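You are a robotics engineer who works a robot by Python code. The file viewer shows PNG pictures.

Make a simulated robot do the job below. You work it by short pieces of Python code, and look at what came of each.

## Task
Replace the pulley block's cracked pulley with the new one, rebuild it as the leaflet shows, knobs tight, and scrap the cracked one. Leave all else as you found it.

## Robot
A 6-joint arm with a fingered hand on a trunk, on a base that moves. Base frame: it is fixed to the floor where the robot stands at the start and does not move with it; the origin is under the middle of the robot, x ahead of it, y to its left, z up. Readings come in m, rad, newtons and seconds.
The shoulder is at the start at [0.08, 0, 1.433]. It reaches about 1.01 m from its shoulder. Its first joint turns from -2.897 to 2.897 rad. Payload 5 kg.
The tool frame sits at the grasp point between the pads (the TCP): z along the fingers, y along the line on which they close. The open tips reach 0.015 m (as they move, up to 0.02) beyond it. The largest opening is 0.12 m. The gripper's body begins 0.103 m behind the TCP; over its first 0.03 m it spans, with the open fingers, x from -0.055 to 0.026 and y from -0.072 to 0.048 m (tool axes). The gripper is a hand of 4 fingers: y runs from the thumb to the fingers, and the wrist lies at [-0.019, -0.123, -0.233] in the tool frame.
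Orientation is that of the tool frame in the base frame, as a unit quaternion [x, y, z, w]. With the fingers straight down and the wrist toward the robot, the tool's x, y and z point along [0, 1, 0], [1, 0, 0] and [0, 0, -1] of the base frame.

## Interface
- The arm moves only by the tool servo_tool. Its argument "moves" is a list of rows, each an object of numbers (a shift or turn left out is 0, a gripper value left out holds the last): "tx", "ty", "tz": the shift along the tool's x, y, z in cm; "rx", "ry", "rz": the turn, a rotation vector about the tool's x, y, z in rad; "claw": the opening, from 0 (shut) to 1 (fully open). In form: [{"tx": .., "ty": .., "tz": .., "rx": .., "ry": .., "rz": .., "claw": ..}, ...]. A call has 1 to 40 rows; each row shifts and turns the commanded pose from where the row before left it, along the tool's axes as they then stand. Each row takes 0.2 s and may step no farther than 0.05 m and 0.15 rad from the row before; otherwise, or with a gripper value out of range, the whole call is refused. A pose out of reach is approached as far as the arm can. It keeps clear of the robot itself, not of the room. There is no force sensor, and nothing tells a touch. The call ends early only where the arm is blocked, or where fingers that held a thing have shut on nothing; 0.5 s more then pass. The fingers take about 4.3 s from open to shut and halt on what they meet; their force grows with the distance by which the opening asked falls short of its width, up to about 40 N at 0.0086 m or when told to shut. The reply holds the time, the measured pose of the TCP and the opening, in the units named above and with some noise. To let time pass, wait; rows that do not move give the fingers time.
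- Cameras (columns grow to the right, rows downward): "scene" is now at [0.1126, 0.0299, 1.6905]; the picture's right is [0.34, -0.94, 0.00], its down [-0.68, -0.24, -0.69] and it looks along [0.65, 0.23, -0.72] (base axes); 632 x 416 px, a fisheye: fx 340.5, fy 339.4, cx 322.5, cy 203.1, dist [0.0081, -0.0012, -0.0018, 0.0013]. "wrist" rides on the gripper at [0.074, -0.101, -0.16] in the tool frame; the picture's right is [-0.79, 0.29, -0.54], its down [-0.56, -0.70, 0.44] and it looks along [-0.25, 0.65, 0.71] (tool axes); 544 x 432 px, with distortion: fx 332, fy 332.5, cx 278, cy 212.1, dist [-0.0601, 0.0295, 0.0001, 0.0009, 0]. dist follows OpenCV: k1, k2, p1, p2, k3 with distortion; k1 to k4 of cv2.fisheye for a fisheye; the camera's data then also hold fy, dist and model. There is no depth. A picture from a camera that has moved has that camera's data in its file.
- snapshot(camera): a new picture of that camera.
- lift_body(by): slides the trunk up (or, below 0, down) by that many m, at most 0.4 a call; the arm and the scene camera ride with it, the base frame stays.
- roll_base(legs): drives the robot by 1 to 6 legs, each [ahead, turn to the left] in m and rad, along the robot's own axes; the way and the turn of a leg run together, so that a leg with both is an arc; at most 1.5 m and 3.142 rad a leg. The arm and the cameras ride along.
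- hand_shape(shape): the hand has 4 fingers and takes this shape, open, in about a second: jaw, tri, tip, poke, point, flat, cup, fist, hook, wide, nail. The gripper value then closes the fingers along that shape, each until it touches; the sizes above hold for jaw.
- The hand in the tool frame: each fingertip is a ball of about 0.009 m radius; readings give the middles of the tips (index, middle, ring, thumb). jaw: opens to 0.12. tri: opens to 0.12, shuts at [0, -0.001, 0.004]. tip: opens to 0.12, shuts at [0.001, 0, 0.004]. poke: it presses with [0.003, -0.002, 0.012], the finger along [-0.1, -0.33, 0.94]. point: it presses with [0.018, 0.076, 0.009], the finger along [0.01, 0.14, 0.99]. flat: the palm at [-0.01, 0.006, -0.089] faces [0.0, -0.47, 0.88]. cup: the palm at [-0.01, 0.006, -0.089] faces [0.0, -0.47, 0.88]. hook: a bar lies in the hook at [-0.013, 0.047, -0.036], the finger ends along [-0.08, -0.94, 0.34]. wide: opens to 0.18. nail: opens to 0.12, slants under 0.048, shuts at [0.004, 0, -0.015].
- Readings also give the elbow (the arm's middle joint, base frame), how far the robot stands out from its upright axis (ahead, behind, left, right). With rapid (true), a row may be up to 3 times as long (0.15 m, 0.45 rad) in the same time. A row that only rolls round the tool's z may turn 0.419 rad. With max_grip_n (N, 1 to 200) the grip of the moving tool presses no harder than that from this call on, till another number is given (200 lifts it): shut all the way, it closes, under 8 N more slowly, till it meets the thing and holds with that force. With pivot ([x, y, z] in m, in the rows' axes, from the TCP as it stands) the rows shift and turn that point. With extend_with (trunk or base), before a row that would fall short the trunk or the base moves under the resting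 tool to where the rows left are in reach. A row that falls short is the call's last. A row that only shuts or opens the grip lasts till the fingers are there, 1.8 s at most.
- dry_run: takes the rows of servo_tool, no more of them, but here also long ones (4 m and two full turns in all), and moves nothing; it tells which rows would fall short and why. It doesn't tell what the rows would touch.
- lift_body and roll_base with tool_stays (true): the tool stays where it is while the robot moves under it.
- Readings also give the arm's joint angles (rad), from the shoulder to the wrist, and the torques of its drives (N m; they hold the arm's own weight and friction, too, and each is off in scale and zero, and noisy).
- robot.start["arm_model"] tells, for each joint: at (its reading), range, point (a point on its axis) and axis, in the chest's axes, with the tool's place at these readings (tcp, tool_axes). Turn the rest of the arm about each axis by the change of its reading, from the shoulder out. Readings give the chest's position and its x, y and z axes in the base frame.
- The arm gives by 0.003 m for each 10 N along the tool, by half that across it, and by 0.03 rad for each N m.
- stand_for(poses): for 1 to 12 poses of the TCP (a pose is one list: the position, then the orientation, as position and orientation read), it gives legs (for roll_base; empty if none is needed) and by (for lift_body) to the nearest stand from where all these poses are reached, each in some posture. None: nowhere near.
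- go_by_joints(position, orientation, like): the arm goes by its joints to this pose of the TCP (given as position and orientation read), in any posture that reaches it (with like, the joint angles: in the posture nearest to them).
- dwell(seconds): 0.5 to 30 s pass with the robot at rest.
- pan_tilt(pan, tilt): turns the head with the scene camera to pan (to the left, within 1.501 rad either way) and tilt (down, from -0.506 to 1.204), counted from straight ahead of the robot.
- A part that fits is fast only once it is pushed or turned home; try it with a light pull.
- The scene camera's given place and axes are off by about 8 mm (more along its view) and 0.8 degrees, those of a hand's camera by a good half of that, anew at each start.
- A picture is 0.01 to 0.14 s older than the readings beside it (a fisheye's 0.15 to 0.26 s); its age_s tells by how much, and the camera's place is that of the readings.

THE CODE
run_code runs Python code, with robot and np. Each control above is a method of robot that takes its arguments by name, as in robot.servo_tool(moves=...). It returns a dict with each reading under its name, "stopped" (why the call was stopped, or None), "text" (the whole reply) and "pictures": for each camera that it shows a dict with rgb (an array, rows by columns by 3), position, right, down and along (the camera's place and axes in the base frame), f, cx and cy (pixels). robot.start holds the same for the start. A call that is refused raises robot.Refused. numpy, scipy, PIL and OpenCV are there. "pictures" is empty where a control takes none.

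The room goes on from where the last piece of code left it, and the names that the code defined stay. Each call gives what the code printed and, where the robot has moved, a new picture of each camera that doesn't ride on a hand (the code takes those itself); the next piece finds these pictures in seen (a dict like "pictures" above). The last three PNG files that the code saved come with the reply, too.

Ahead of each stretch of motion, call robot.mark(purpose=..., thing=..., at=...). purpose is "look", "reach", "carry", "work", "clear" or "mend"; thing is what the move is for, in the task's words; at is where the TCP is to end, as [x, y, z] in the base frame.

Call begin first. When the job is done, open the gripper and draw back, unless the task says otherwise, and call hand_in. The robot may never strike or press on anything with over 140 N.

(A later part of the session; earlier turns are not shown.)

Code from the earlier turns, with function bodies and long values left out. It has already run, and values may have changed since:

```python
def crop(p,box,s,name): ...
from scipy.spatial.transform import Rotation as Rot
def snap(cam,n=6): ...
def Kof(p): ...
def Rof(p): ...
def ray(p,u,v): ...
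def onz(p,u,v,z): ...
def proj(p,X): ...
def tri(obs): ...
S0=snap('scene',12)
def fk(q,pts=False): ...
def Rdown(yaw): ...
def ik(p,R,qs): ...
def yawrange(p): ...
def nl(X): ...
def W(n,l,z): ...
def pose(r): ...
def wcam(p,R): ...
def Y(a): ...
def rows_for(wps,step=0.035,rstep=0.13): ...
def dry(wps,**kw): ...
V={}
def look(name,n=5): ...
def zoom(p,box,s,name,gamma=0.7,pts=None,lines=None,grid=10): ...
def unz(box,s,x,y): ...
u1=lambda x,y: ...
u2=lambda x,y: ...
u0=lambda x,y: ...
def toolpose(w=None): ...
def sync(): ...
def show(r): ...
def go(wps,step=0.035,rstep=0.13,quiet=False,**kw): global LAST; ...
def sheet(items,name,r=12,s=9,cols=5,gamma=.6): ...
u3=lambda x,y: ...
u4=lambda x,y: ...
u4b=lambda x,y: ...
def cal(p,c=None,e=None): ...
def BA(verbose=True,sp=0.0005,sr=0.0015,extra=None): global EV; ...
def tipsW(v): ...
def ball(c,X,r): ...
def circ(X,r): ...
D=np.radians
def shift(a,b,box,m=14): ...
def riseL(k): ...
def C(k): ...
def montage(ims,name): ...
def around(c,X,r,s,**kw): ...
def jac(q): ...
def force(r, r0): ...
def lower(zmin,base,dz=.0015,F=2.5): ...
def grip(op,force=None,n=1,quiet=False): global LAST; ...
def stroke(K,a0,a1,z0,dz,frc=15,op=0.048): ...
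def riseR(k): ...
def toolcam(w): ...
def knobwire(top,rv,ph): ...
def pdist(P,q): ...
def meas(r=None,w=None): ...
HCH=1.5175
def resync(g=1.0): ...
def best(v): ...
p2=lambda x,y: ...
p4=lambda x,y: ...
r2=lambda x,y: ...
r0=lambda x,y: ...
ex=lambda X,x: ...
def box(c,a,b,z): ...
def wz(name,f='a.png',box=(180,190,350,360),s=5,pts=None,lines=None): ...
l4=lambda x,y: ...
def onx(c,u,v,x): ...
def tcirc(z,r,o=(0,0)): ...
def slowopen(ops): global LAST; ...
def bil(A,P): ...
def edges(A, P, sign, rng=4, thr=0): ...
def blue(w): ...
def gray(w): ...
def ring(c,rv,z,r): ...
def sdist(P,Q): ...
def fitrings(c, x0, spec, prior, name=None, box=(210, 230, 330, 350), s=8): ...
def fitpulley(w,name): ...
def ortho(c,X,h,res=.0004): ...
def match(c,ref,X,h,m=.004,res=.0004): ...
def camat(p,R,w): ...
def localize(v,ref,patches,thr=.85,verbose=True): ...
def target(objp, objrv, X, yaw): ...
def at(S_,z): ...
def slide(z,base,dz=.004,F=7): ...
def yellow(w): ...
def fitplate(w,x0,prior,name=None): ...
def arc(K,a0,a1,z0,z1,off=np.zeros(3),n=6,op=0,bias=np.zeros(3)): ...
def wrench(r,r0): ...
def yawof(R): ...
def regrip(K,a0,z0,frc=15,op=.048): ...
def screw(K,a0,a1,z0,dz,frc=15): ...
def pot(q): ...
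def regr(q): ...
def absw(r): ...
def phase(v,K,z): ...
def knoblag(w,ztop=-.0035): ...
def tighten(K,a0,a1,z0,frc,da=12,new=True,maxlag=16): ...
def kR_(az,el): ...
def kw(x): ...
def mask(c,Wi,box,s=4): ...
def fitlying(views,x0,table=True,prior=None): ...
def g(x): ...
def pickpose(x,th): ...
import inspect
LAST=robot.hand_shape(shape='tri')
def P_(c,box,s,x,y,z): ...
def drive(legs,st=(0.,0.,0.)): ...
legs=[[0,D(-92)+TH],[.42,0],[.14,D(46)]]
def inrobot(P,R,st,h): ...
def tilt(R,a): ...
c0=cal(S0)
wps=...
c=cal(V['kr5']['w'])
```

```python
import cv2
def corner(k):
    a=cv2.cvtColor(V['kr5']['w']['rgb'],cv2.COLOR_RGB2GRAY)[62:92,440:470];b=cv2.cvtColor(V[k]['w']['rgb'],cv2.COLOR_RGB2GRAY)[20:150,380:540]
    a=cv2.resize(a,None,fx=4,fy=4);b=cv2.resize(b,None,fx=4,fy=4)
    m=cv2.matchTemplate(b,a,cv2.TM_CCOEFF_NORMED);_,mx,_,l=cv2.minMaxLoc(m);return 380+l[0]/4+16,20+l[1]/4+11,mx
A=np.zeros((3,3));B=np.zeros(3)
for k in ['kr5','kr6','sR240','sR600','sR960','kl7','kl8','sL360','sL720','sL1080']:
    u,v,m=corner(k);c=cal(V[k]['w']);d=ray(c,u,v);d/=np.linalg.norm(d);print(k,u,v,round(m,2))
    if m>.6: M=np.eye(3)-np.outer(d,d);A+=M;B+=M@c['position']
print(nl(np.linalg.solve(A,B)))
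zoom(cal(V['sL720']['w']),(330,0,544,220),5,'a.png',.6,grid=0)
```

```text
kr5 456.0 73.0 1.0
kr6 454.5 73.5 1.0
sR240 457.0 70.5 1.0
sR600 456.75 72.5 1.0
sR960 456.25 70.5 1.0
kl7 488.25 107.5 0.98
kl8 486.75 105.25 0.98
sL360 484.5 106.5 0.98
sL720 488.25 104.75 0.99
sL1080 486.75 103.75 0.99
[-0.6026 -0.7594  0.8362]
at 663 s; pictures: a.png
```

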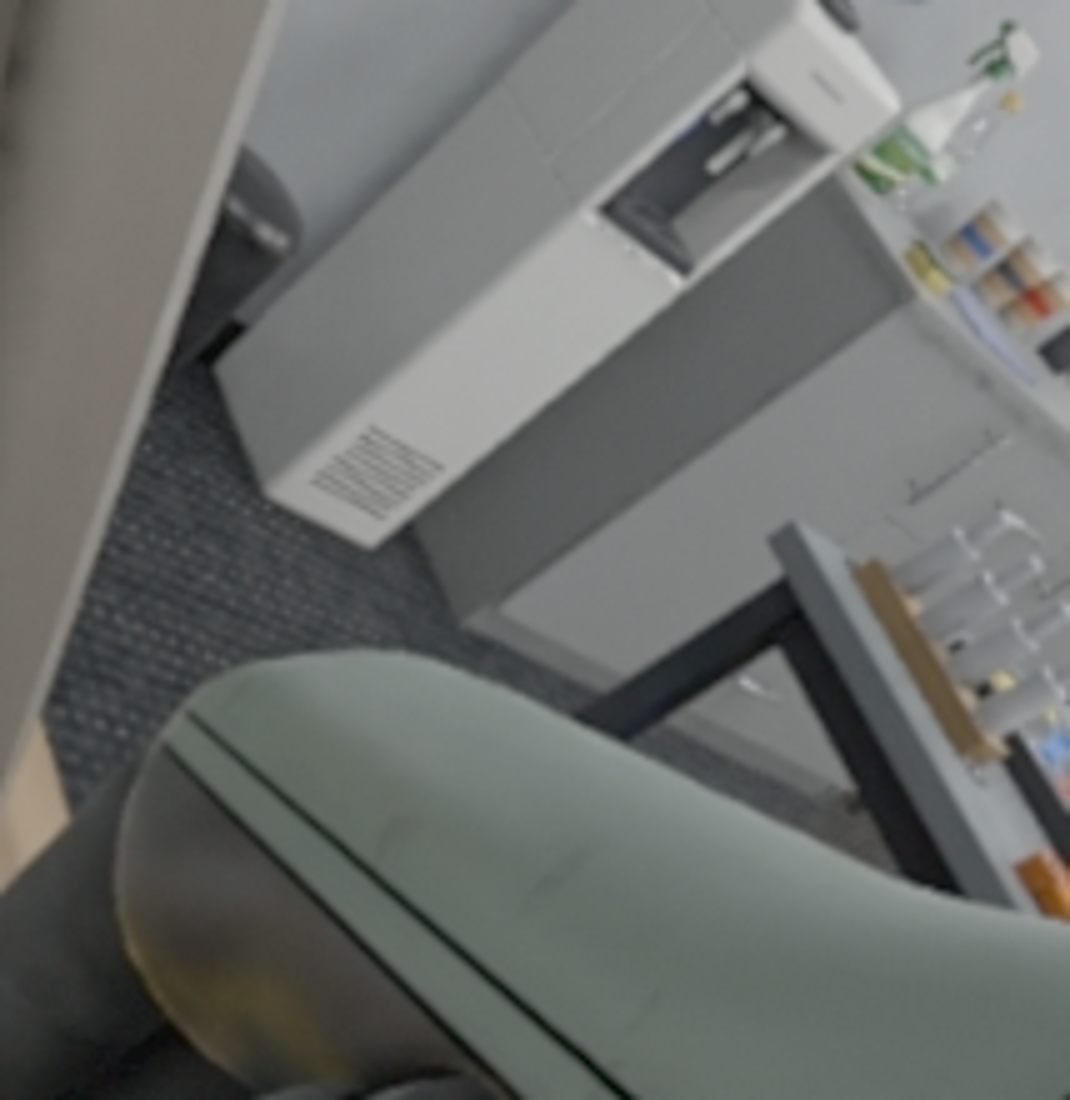

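```python
robot.mark(purpose='carry',thing='cracked pulley',at=list(W(.81,-.76,.873)))
wps=[(W(.675,.171,.885),Y(0),None,.008),(W(.67,.17,.93),Y(0),None,.02),(W(.61,.155,1.03),Y(D(7))),(W(.515,.128,1.08),Y(D(14)))]
go(wps);print(LAST['stands out'],LAST['elbow'],LAST['chest position'])
v=look('carry');crop(v['w'],(0,0,544,432),2,'a.png');zoom(v['s'],(280,230,390,310),9,'b.png',.7,grid=0)
```

```text
t 666.2 stop None nlz [0.5154 0.1273 1.0786] err mm [ 0.4 -0.7 -1.4] roterr [-0.    -0.001 -0.   ] open 0.0448 
   tips [0.011, 0.0288, 0.004] [-0.0001, -0.0318, 0.0034] tq [1.21, 11.81, 0.05, 9.87, 0.17, 1.4, 0.08] q [-0.606, 0.056, 0.0, 2.25, -0.038, -1.66, 0.047]
[0.531, 0.296, 0.338, 0.338] [0.1323, 0.0354, 1.1139] [0.0011, 0.0019, 1.5173]
at 666 s; pictures: scene, a.png, b.png
```

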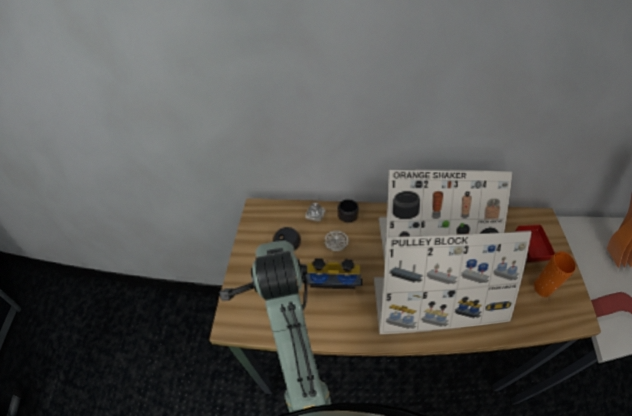

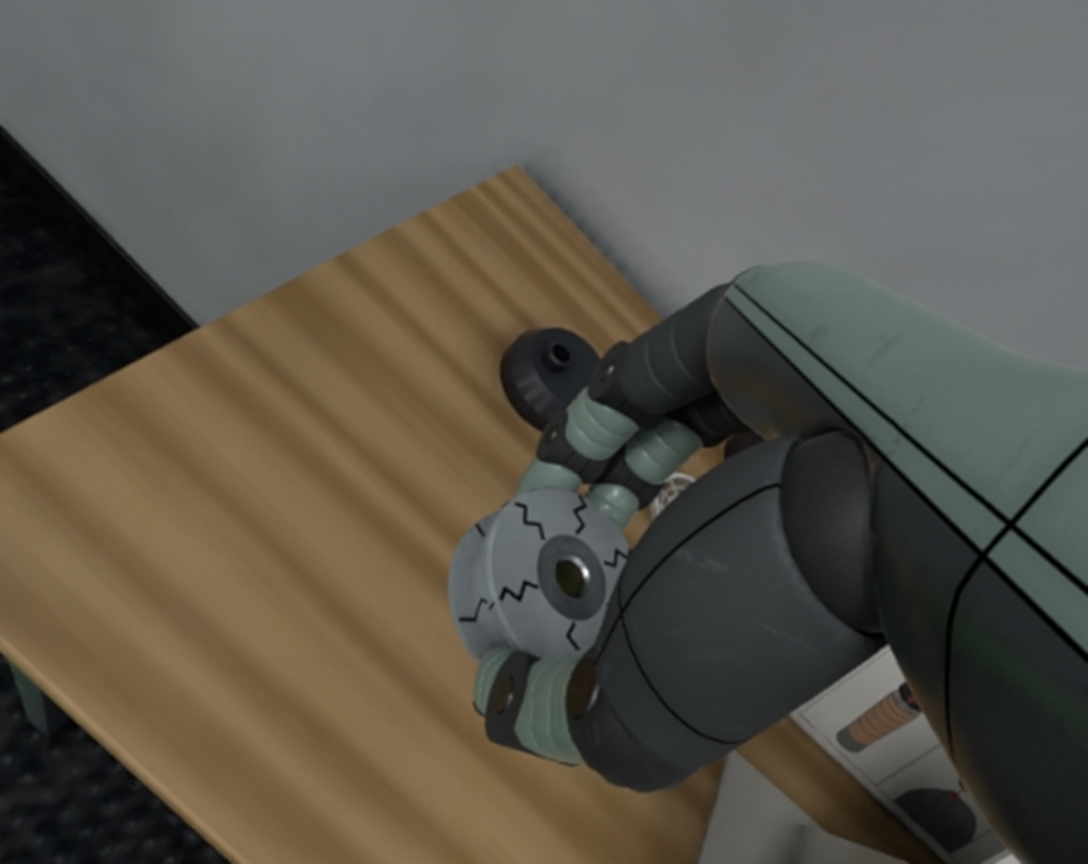

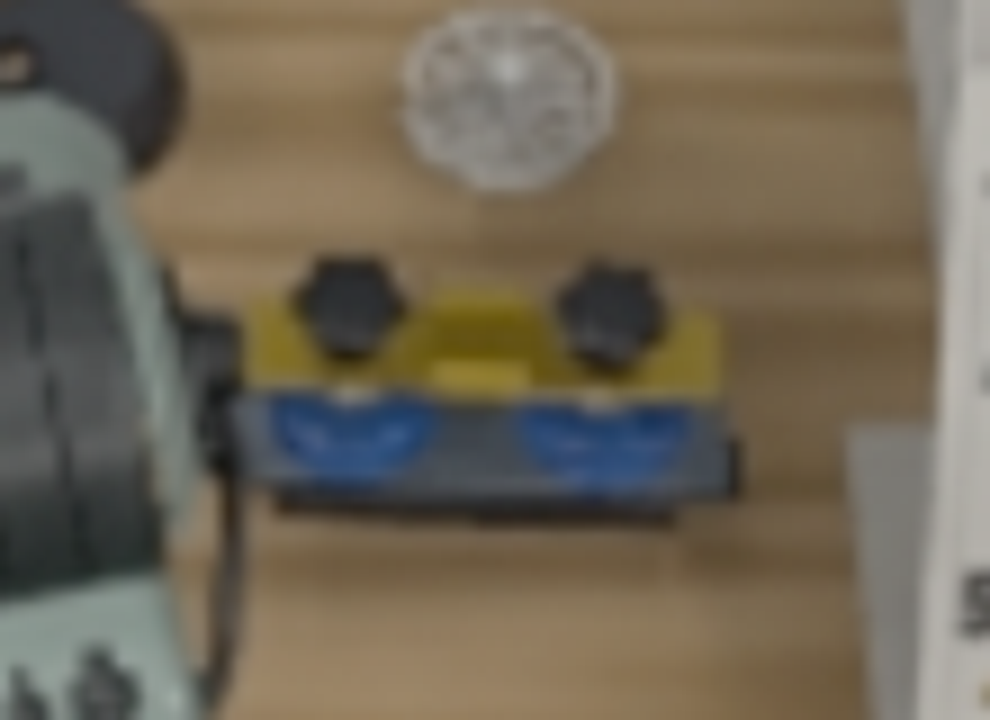

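```python
robot.mark(purpose='carry',thing='cracked pulley',at=list(W(.81,-.76,.873)))
LAST=robot.roll_base(legs=[[float(a),float(b)] for a,b in legs]);print(LAST['text'])
sync();show(LAST)
v=look('stand2');crop(v['w'],(0,0,544,432),2,'a.png');crop(v['s'],(0,0,632,416),2,'b.png')
```

```text
clock: 675.4
position: [0.724, -0.499, 1.0782]
orientation: [0.7, 0.714, 0.0, 0.0]
opening: 0.0448
shape: tri
fingertips: [[0.011, 0.0288, 0.004], [-0.0107, 0.0308, 0.003], [-0.0332, -0.0064, -0.0767], [-0.0001, -0.0318, 0.0034]]
joint angles: [-0.606, 0.054, 0.0, 2.248, -0.038, -1.66, 0.047]
joint torques: [0.55, 12.58, 0.21, 10.66, 0.03, 1.55, 0.05]
elbow: [0.3238, -0.5443, 1.1102]
trunk travel left (down, up): [-0.797, 0.043]
robot x, y, heading: [0.196, -0.5087, -0.521]
stands out: [0.53, 0.296, 0.338, 0.338]
chest position: [0.1924, -0.5095, 1.5181]
chest axes: [[0.8669, -0.4984, 0.0003], [0.4984, 0.8669, 0.0001], [-0.0003, 0.0001, 1.0]]
head pan, tilt: [0.344, 0.805]
t 675.4 stop None nlz [ 0.5428 -0.6904  1.0782] err mm [0. 0. 0.] roterr [0. 0. 0.] open 0.0448 
   tips [0.011, 0.0288, 0.004] [-0.0001, -0.0318, 0.0034] tq [0.55, 12.58, 0.21, 10.66, 0.03, 1.55, 0.05] q [-0.606, 0.054, 0.0, 2.248, -0.038, -1.66, 0.047]
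at 675 s; pictures: scene, a.png, b.png
```

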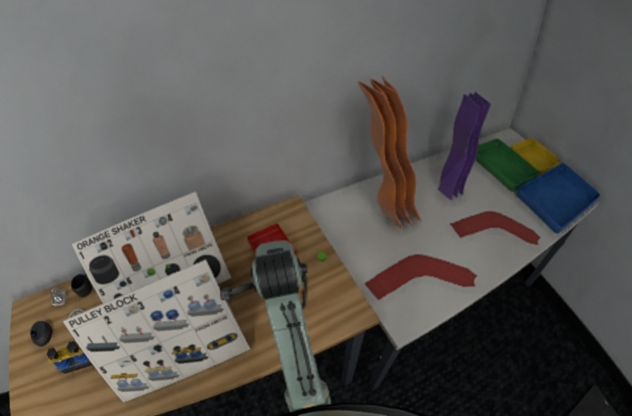

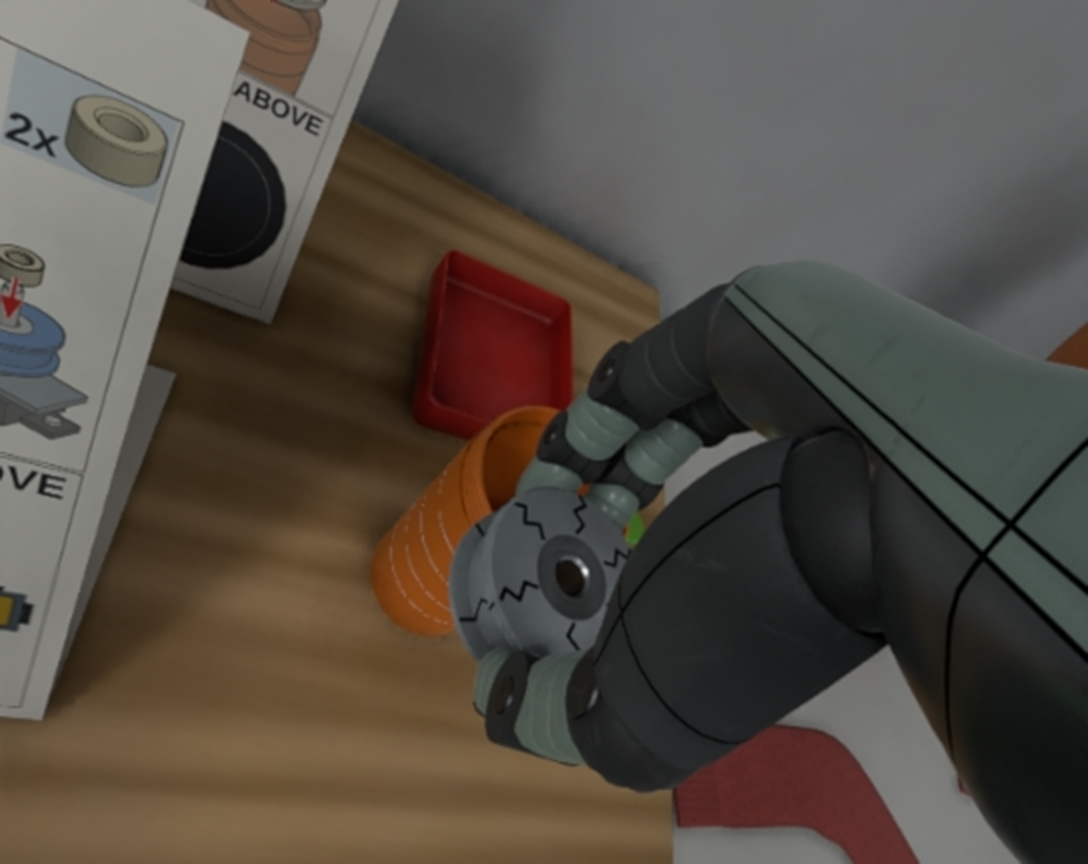

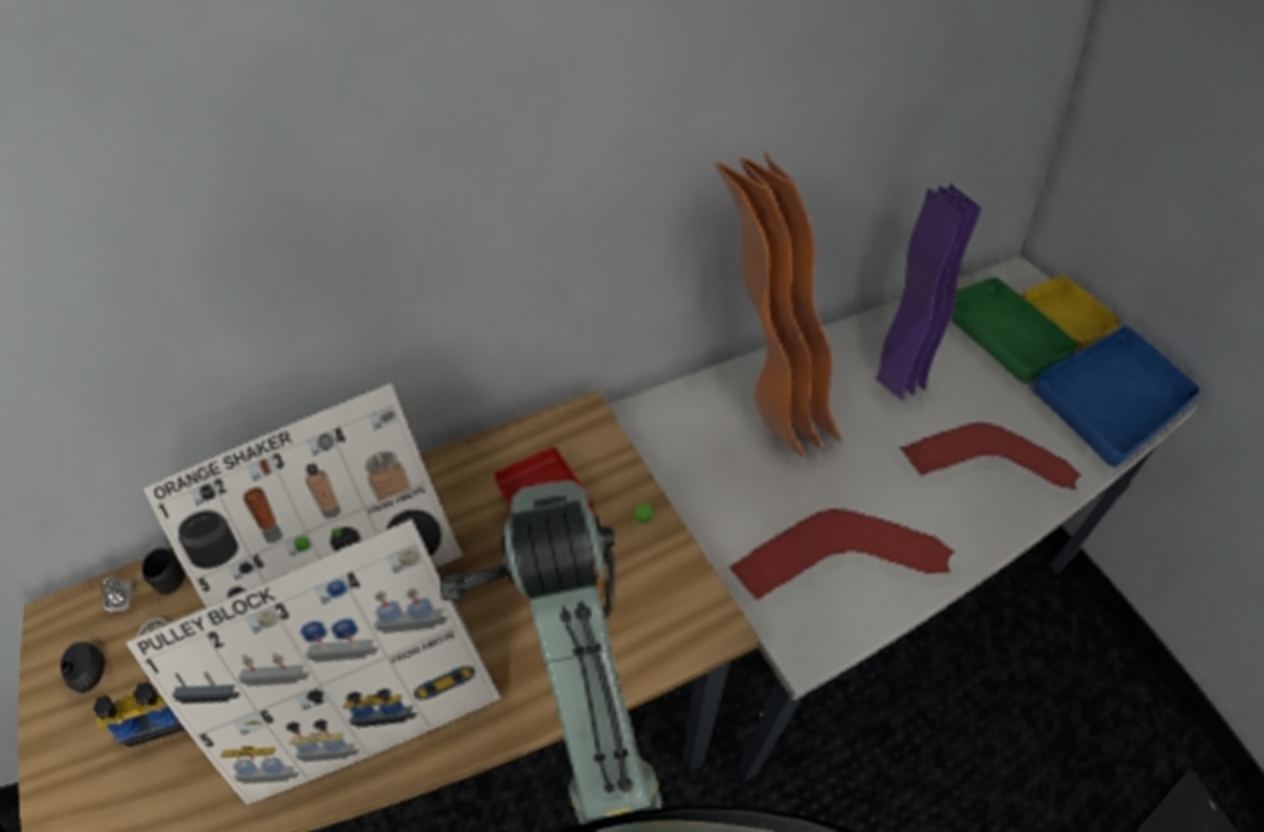

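```python
cw=cal(V['stand2']['w']);cs=cal(V['stand2']['s'])
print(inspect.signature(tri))
def tri2(obs):
    A=np.zeros((3,3));B=np.zeros(3)
    for c,u,v in obs:
        d=ray(c,u,v);d/=np.linalg.norm(d);M=np.eye(3)-np.outer(d,d);A+=M;B+=M@c['position']
    X=np.linalg.solve(A,B);return nl(X),[np.round(proj(c,np.array([X]))[0]-[u,v],1) for c,u,v in obs]
print('FL',tri2([(cw,451/2-.25,252/2-.25),(cs,497/2-.25,471/2-.25),(cal(V['s_pre']),480+268/7-.5,200+183/7-.5)]))
print('FR',tri2([(cw,571/2-.25,302/2-.25),(cs,555/2-.25,448/2-.25),(cal(V['s_pre']),480+428/7-.5,200+176/7-.5)]))
for z in (.88,.89): print([nl(onz(cw,x/2-.25,y/2-.25,z)) for x,y in [(451,252),(571,302),(427,397)]])
print('bottom NL',nl(onz(cw,414/2,420/2,.851)),'table corner',nl(onz(cw,660/2,288/2,.851)),nl(onz(cs,599/2,392/2,.851)))
print('cup base',nl(onz(cw,428/2,575/2,.851)),[nl(onz(cw,540/2,470/2,z)) for z in (1.0,1.01,1.02)])
print('leaflet corner',tri2([(cw,249/2,33/2),(cs,416/2,520/2),(cal(V['s_pre']),480+365/7-.5,200+215/7-.5)]))
wps=[(W(.66,-.735,1.075),Y(D(-12))),(W(.78,-.757,1.05),Y(D(-6))),(W(.81,-.76,.99),Y(D(-4))),(W(.81,-.76,.93),Y(D(-4))),(W(.81,-.76,.873),Y(D(-4)))]
dry(wps)
st=LAST['robot x, y, heading'];q=np.array(LAST['joint angles'])
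for P,R in wps:
    q,err=ik(*inrobot(P,R,st,HCH),q);Rz=Rot.from_rotvec([0,0,st[2]]).as_matrix();pts=fk(q,True)[2];print(np.round(q,2),round(err,4),[np.round(nl(Rz@pts[i]+[st[0],st[1],HCH]),3) for i in (3,5)])
zoom(cw,(190,110,310,230),8,'a.png',.55)
```

```text
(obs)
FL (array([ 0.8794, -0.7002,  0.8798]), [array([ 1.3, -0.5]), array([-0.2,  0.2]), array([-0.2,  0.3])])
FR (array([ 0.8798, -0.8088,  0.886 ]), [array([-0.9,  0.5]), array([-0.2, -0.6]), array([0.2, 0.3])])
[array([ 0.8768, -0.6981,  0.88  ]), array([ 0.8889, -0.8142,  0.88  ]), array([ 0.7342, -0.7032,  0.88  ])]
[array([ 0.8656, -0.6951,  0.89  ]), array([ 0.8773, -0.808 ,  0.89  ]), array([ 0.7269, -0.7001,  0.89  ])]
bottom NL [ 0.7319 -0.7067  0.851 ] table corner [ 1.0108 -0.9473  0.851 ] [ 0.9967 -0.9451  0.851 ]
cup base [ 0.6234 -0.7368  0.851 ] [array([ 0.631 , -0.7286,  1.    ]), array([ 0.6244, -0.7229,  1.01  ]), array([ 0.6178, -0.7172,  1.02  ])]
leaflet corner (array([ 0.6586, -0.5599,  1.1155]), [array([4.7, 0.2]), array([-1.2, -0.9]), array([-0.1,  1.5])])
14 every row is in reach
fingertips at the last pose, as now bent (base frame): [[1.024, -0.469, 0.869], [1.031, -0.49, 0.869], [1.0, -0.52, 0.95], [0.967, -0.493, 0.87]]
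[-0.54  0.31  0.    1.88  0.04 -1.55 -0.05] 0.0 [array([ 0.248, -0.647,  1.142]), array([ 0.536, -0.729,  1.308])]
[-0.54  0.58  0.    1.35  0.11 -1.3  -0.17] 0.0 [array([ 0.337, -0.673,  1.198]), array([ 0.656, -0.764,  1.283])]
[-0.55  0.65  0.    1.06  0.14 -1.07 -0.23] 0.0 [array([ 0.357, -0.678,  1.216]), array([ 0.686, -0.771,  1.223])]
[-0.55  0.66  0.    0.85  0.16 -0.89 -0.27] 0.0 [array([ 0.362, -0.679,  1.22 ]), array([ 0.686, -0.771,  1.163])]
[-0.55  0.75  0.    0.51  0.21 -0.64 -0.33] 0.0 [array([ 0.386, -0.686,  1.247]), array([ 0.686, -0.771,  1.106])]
at 675 s; pictures: scene, a.png
```

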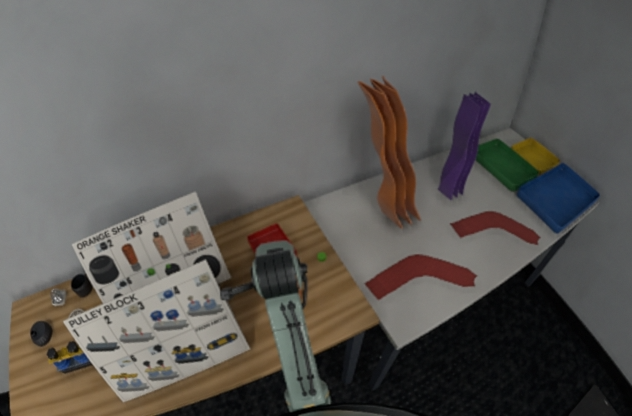

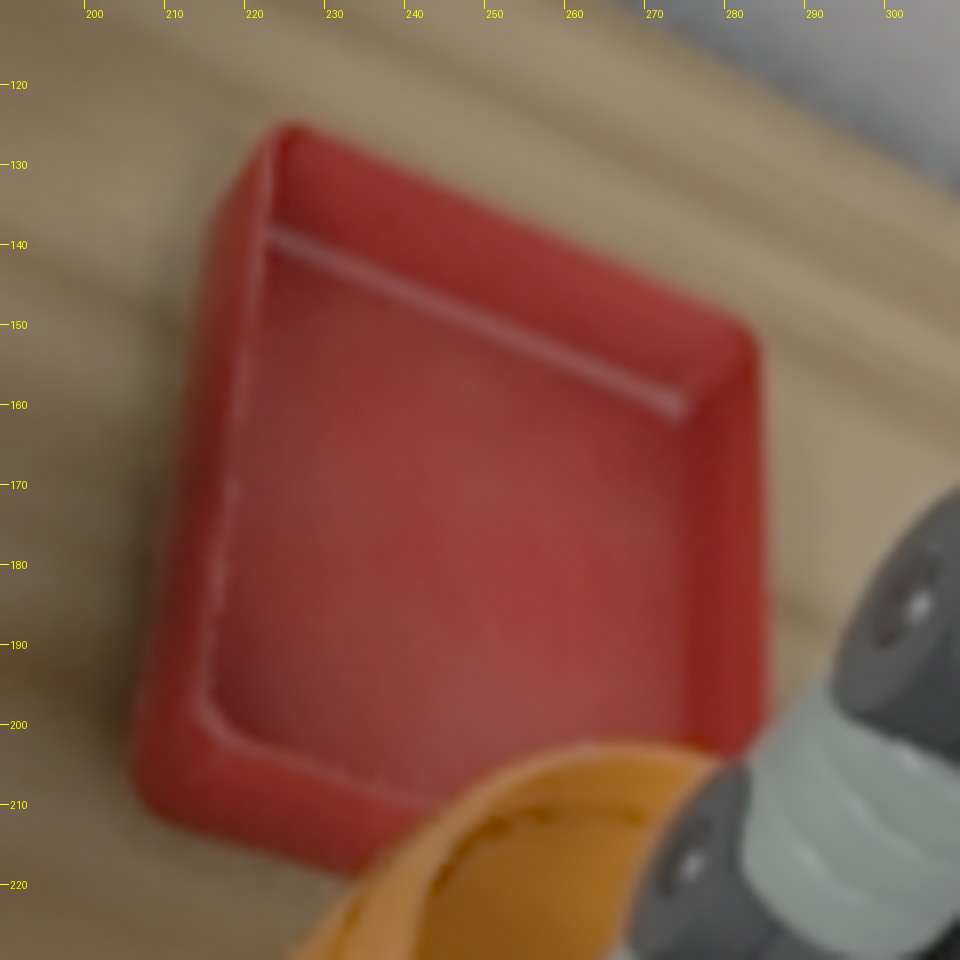

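```python
robot.mark(purpose='carry',thing='cracked pulley',at=list(W(.807,-.758,.872)))
wps=[(W(.66,-.735,1.075),Y(D(-12))),(W(.775,-.755,1.05),Y(D(-5))),(W(.805,-.758,.99),Y(D(-1)),None,.025),(W(.807,-.758,.915),Y(0),None,.02)]
go(wps);print(LAST['chest position'])
v=look('overbin');cw=cal(v['w'])
rim=np.array([W(.877,-.699,.883),W(.885,-.812,.883),W(.742,-.82,.883),W(.732,-.703,.883),W(.877,-.699,.883)])
zoom(cw,(0,0,544,432),2,'a.png',.6,lines=[rim,circ(W(.807,-.758,.854),.025)],grid=0); crop(v['s'],(200,190,360,330),6,'b.png')
```

```text
t 679.4 stop None nlz [ 0.8075 -0.7578  0.9146] err mm [ 0.5  0.2 -0.4] roterr [0.    0.005 0.002] open 0.0448 
   tips [0.011, 0.0288, 0.004] [-0.0001, -0.0318, 0.0034] tq [0.01, 27.1, 0.84, 12.14, 0.41, 1.35, 0.18] q [-0.538, 0.695, 0.0, 0.749, 0.229, -0.836, -0.386]
[0.1936, -0.5086, 1.518]
at 679 s; pictures: scene, a.png, b.png
```

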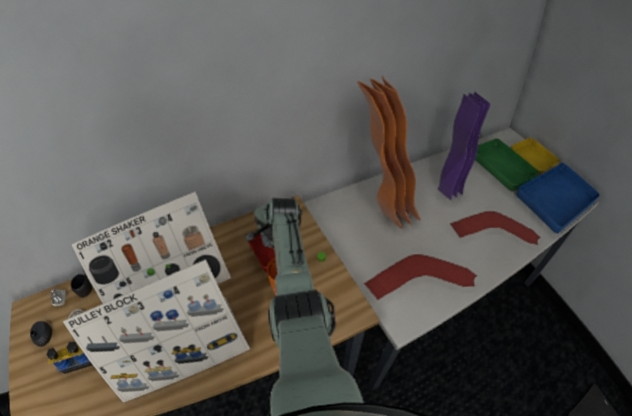

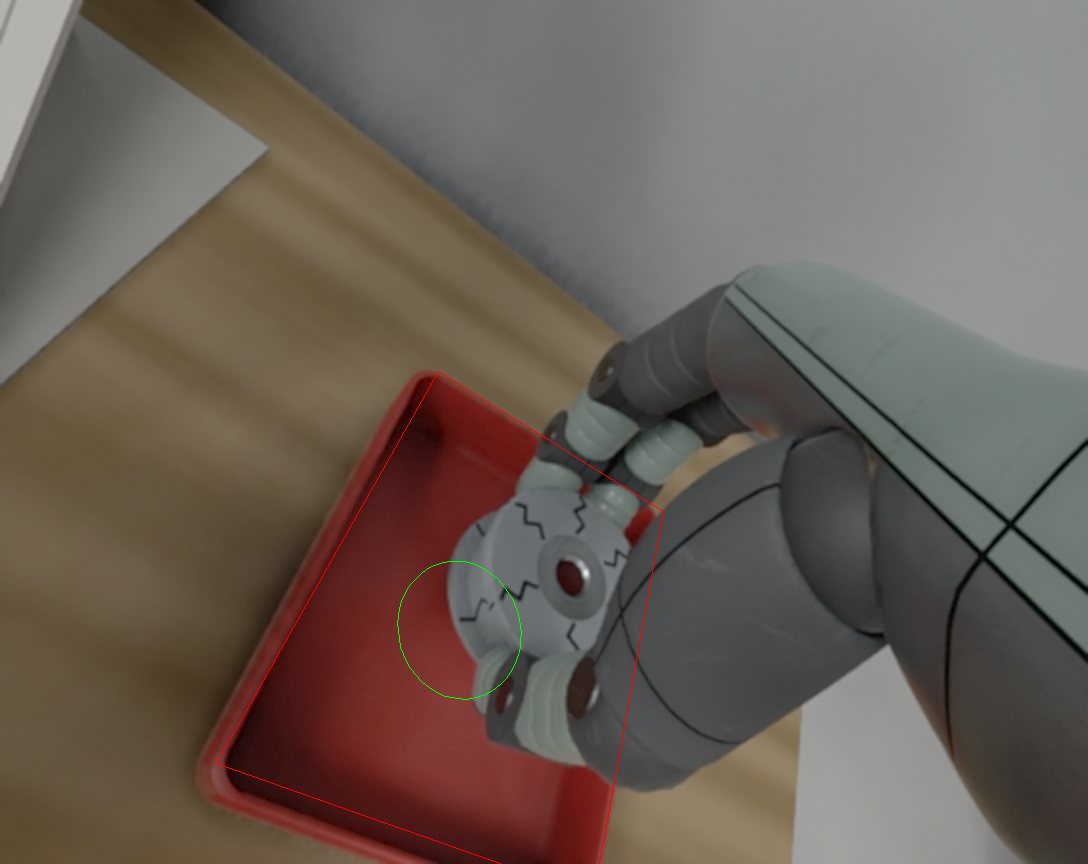

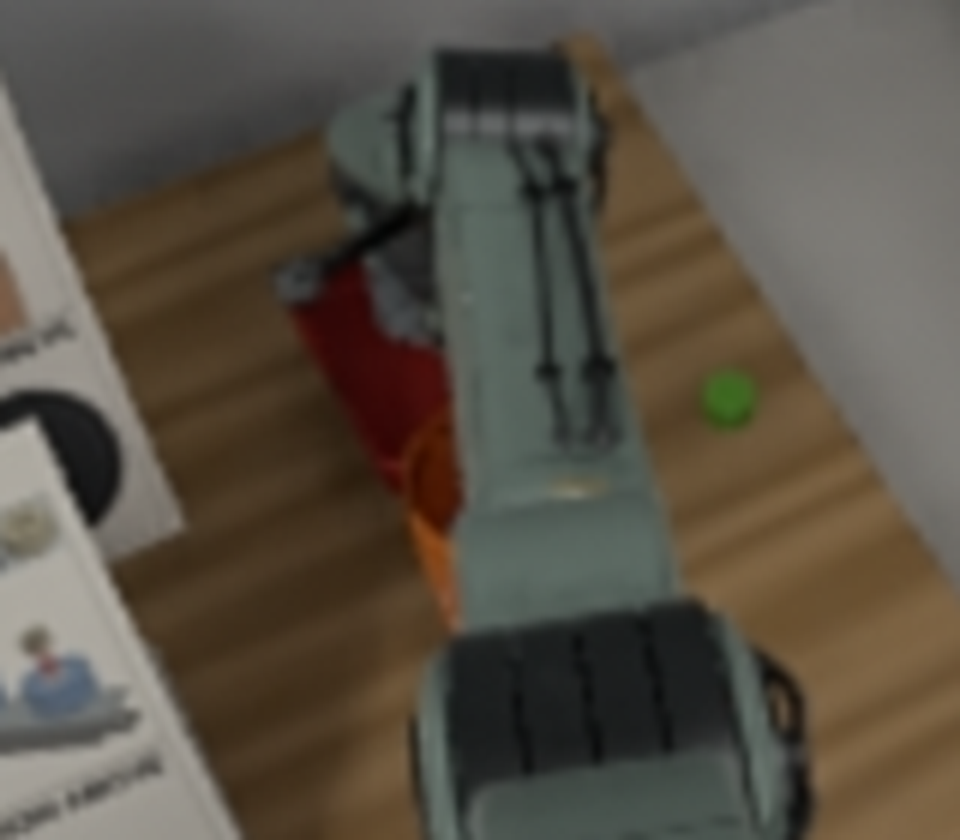

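```python
r0=go([(W(.805,-.757,.89),Y(0),None,.013),(W(.805,-.757,.878),Y(0),None,.006)])
hit=lower(.8705,[r0],dz=.0025,F=2.5);print(hit)
v=look('inbin');cw=cal(v['w']);zoom(cw,(0,0,544,432),2,'a.png',.6,lines=[rim],grid=0)
```

```text
t 680.7 stop None nlz [ 0.8046 -0.7571  0.8778] err mm [-0.4 -0.1 -0.2] roterr [-0.002  0.004  0.001] open 0.0448 
   tips [0.011, 0.0288, 0.004] [-0.0001, -0.0318, 0.0034] tq [-0.08, 26.77, 0.56, 11.24, 0.37, 1.12, 0.17] q [-0.539, 0.749, 0.0, 0.532, 0.271, -0.677, -0.443]
0.8755 [ 0.8048 -0.7577  0.8745] F [ 0.5  0.8 -0.2] 0.0448
0.873 [ 0.8046 -0.7556  0.8732] F [ 0.1 -0.6  0.3] 0.0448
0.8705 [ 0.8039 -0.7576  0.8705] F [ 0.9  1.2 -2.3] 0.0449
False
at 682 s; pictures: scene, a.png
```

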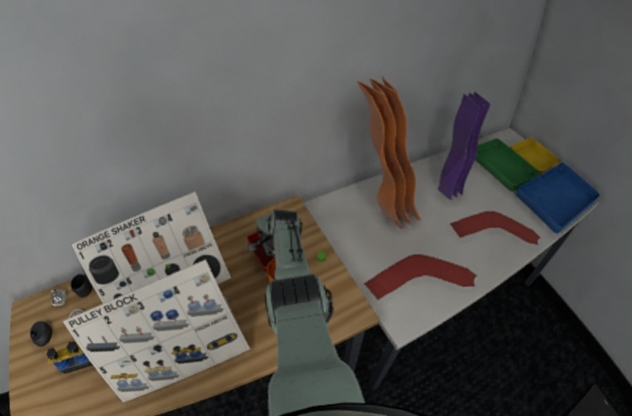

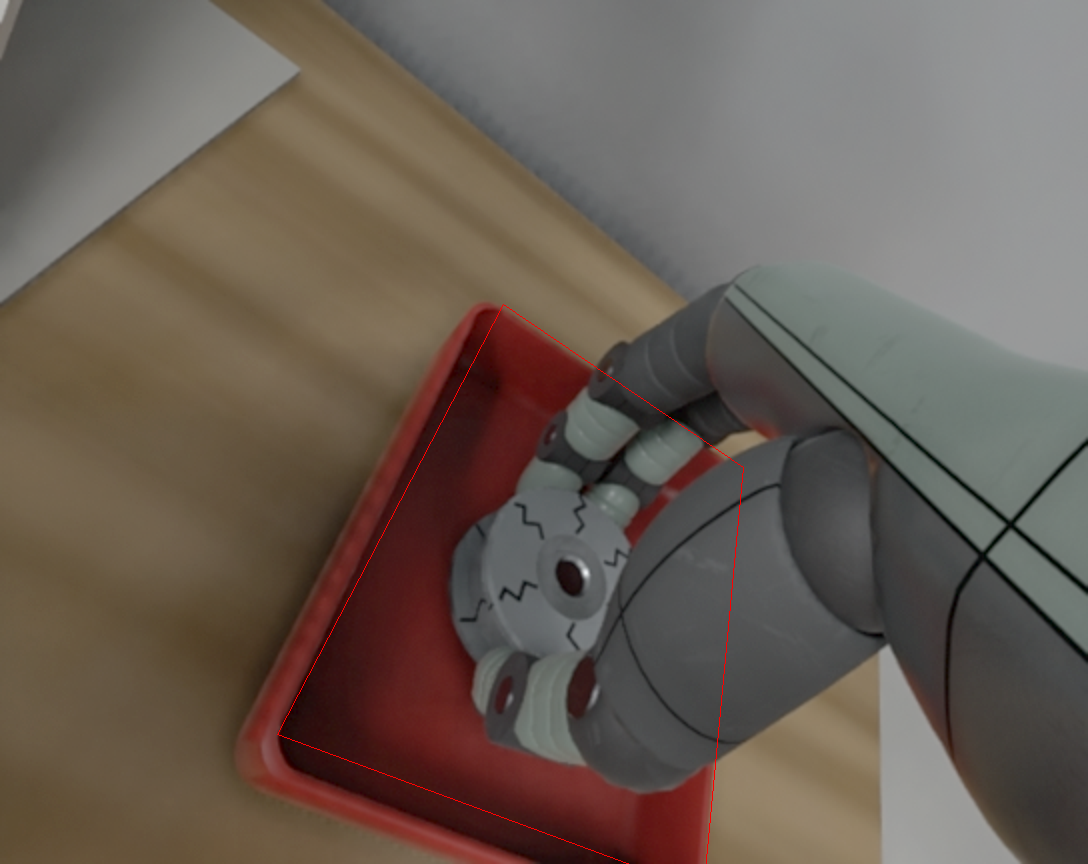

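```python
robot.mark(purpose='clear',thing='cracked pulley',at=list(W(.80,-.757,.98)))
slowopen([.048,.0515,.055,.059,.066])
go([(W(.805,-.757,.886),Y(0),.066,.008),(W(.805,-.757,.92),Y(0),.068,.017),(W(.80,-.757,.98),Y(0),.08,.03)])
v=look('outbin');cw=cal(v['w']);zoom(cw,(0,0,544,432),2,'a.png',.6,lines=[rim],grid=0)
wps=[(W(.775,-.76,1.055),Y(D(-5)),.092),(W(.66,-.78,1.08),Y(D(-18)),.108),(W(.50,-.83,1.08),Y(D(-30)),.12)]
dry(wps)
```

```text
t 684.5 stop None nlz [ 0.803  -0.7548  0.8711] err mm [-2.   2.2  0.6] roterr [-0.     0.007  0.001] open 0.0639 
   tips [0.0117, 0.0406, 0.0048] [0.0001, -0.0425, 0.0028] tq [0.66, 25.71, -0.25, 10.58, 0.45, 1.15, 0.18] q [-0.539, 0.766, 0.0, 0.476, 0.284, -0.641, -0.461]
t 686.4 stop None nlz [ 0.8011 -0.7582  0.9791] err mm [ 1.1 -1.2 -0.9] roterr [-0.002  0.004  0.001] open 0.0775 
   tips [0.0123, 0.0475, 0.0049] [-0.0002, -0.0508, 0.0032] tq [0.52, 25.9, 0.29, 11.48, 0.55, 1.38, 0.09] q [-0.536, 0.639, 0.0, 1.042, 0.194, -1.068, -0.326]
12 every row is in reach
fingertips at the last pose, as now bent (base frame): [[0.772, -0.644, 1.075], [0.768, -0.667, 1.075], [0.708, -0.675, 1.146], [0.674, -0.634, 1.077]]
at 686 s; pictures: scene, a.png
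```

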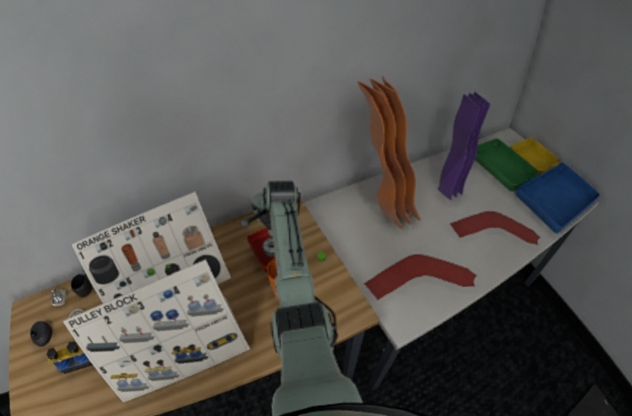

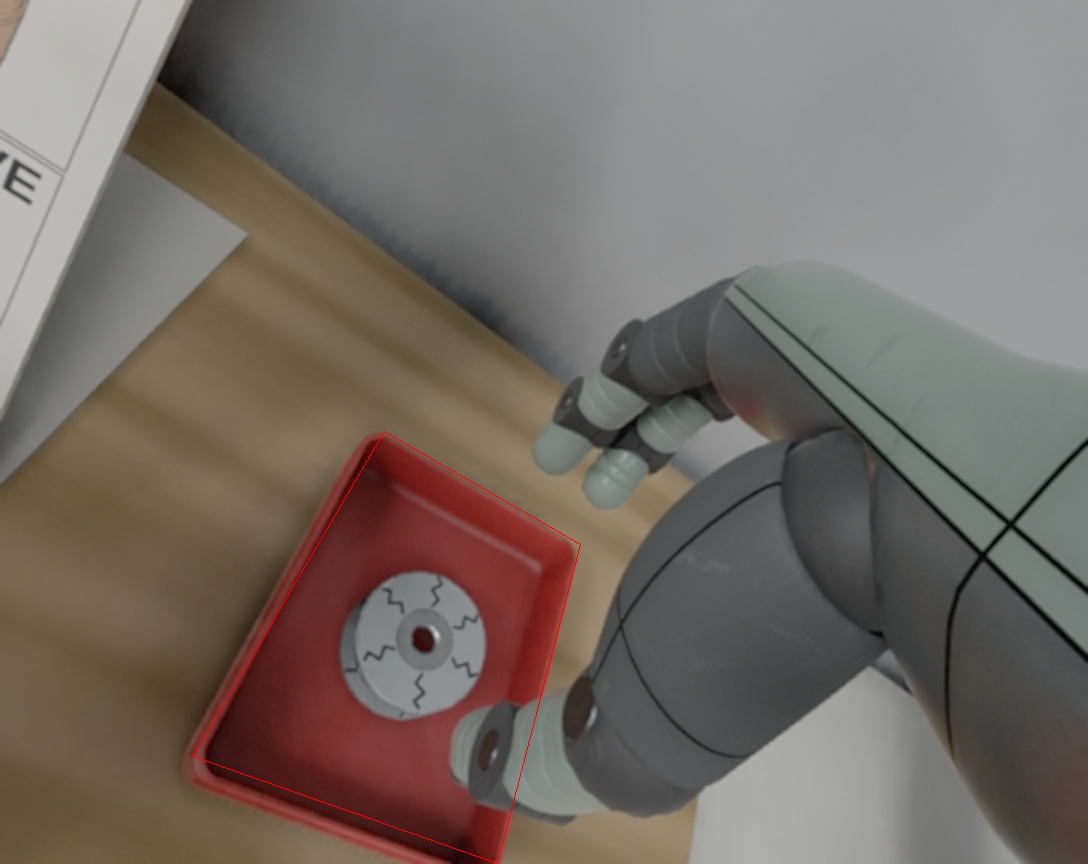

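```python
robot.mark(purpose='clear',thing='cracked pulley',at=list(W(.50,-.83,1.08)))
go(wps)
v=look('final');s=snap('scene',16);cs=cal(s)
crop(s,(0,0,632,416),2,'a.png')
zoom(cs,(10,260,130,390),8,'b.png',.7,pts=np.array([W(.661,.0355,.956),W(.661,-.0485,.956)]),grid=0)
crop(v['w'],(0,0,544,432),2,'c.png')
```

```text
t 690.0 stop None nlz [ 0.4993 -0.8307  1.0794] err mm [-0.7 -0.7 -0.6] roterr [0.003 0.001 0.003] open 0.1188 
   tips [0.0118, 0.0677, 0.0039] [-0.0006, -0.0706, 0.0024] tq [0.39, 12.34, -0.12, 9.84, 0.17, 1.4, 0.06] q [-0.264, 0.075, 0.0, 2.227, 0.024, -1.658, -0.024]
at 690 s; pictures: scene, a.png, b.png, c.png
```

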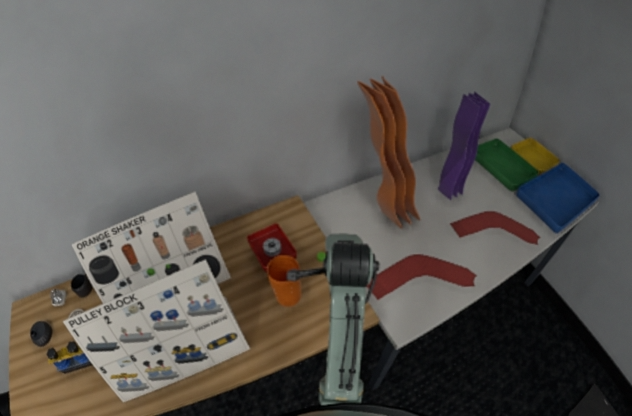

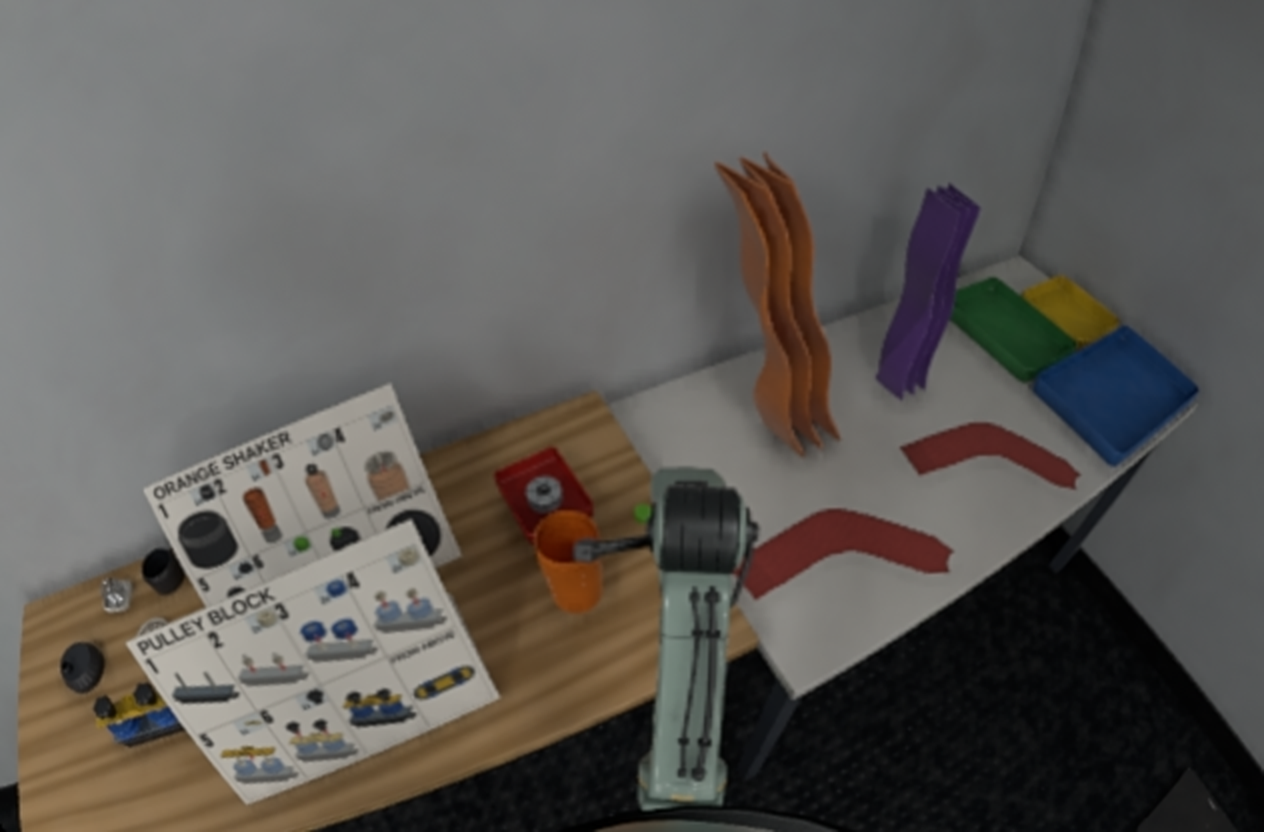

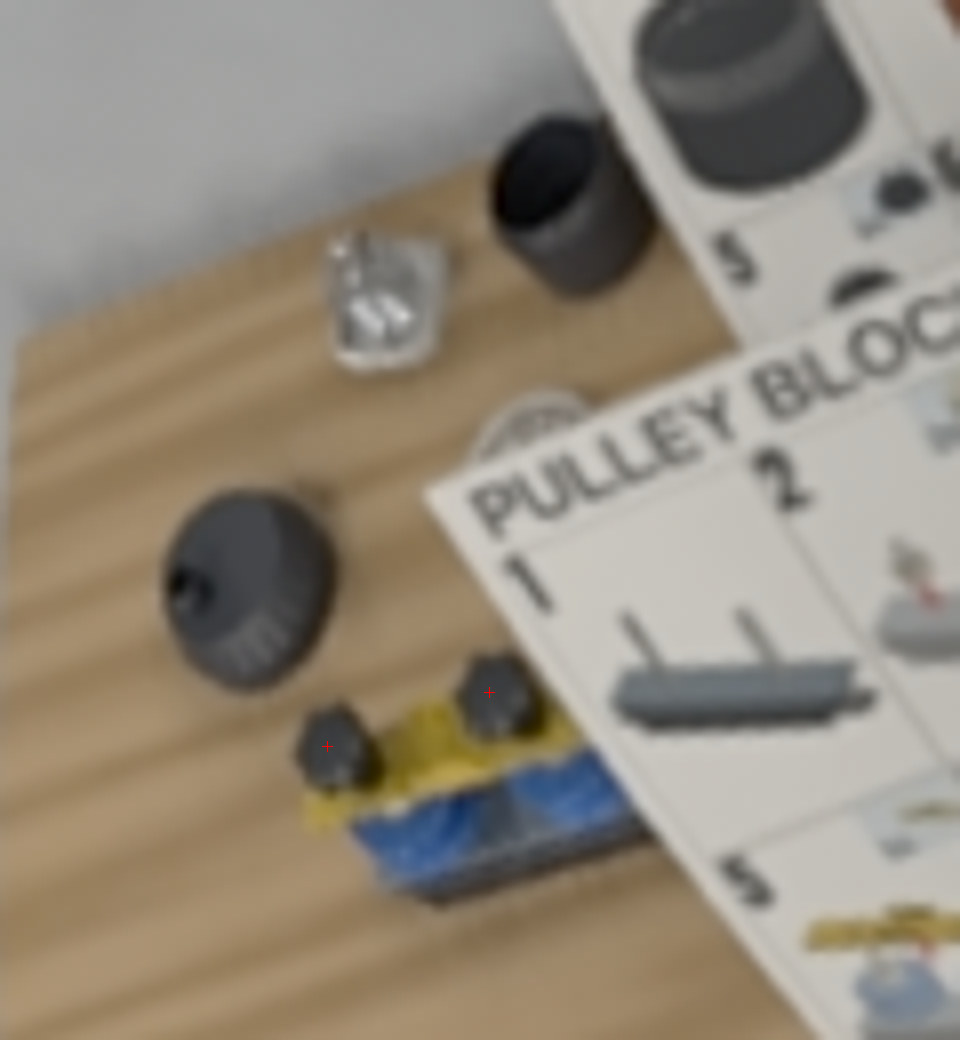

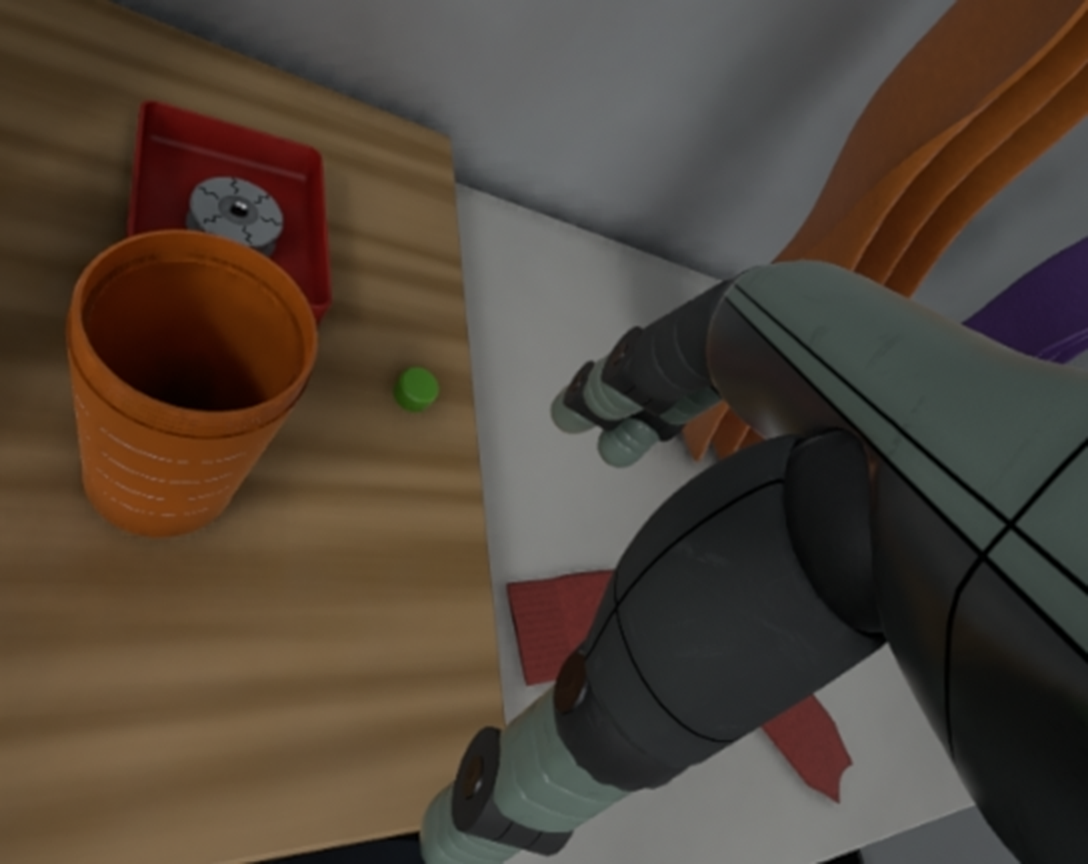

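Request:
hand_in()

```text
Handed in.
```

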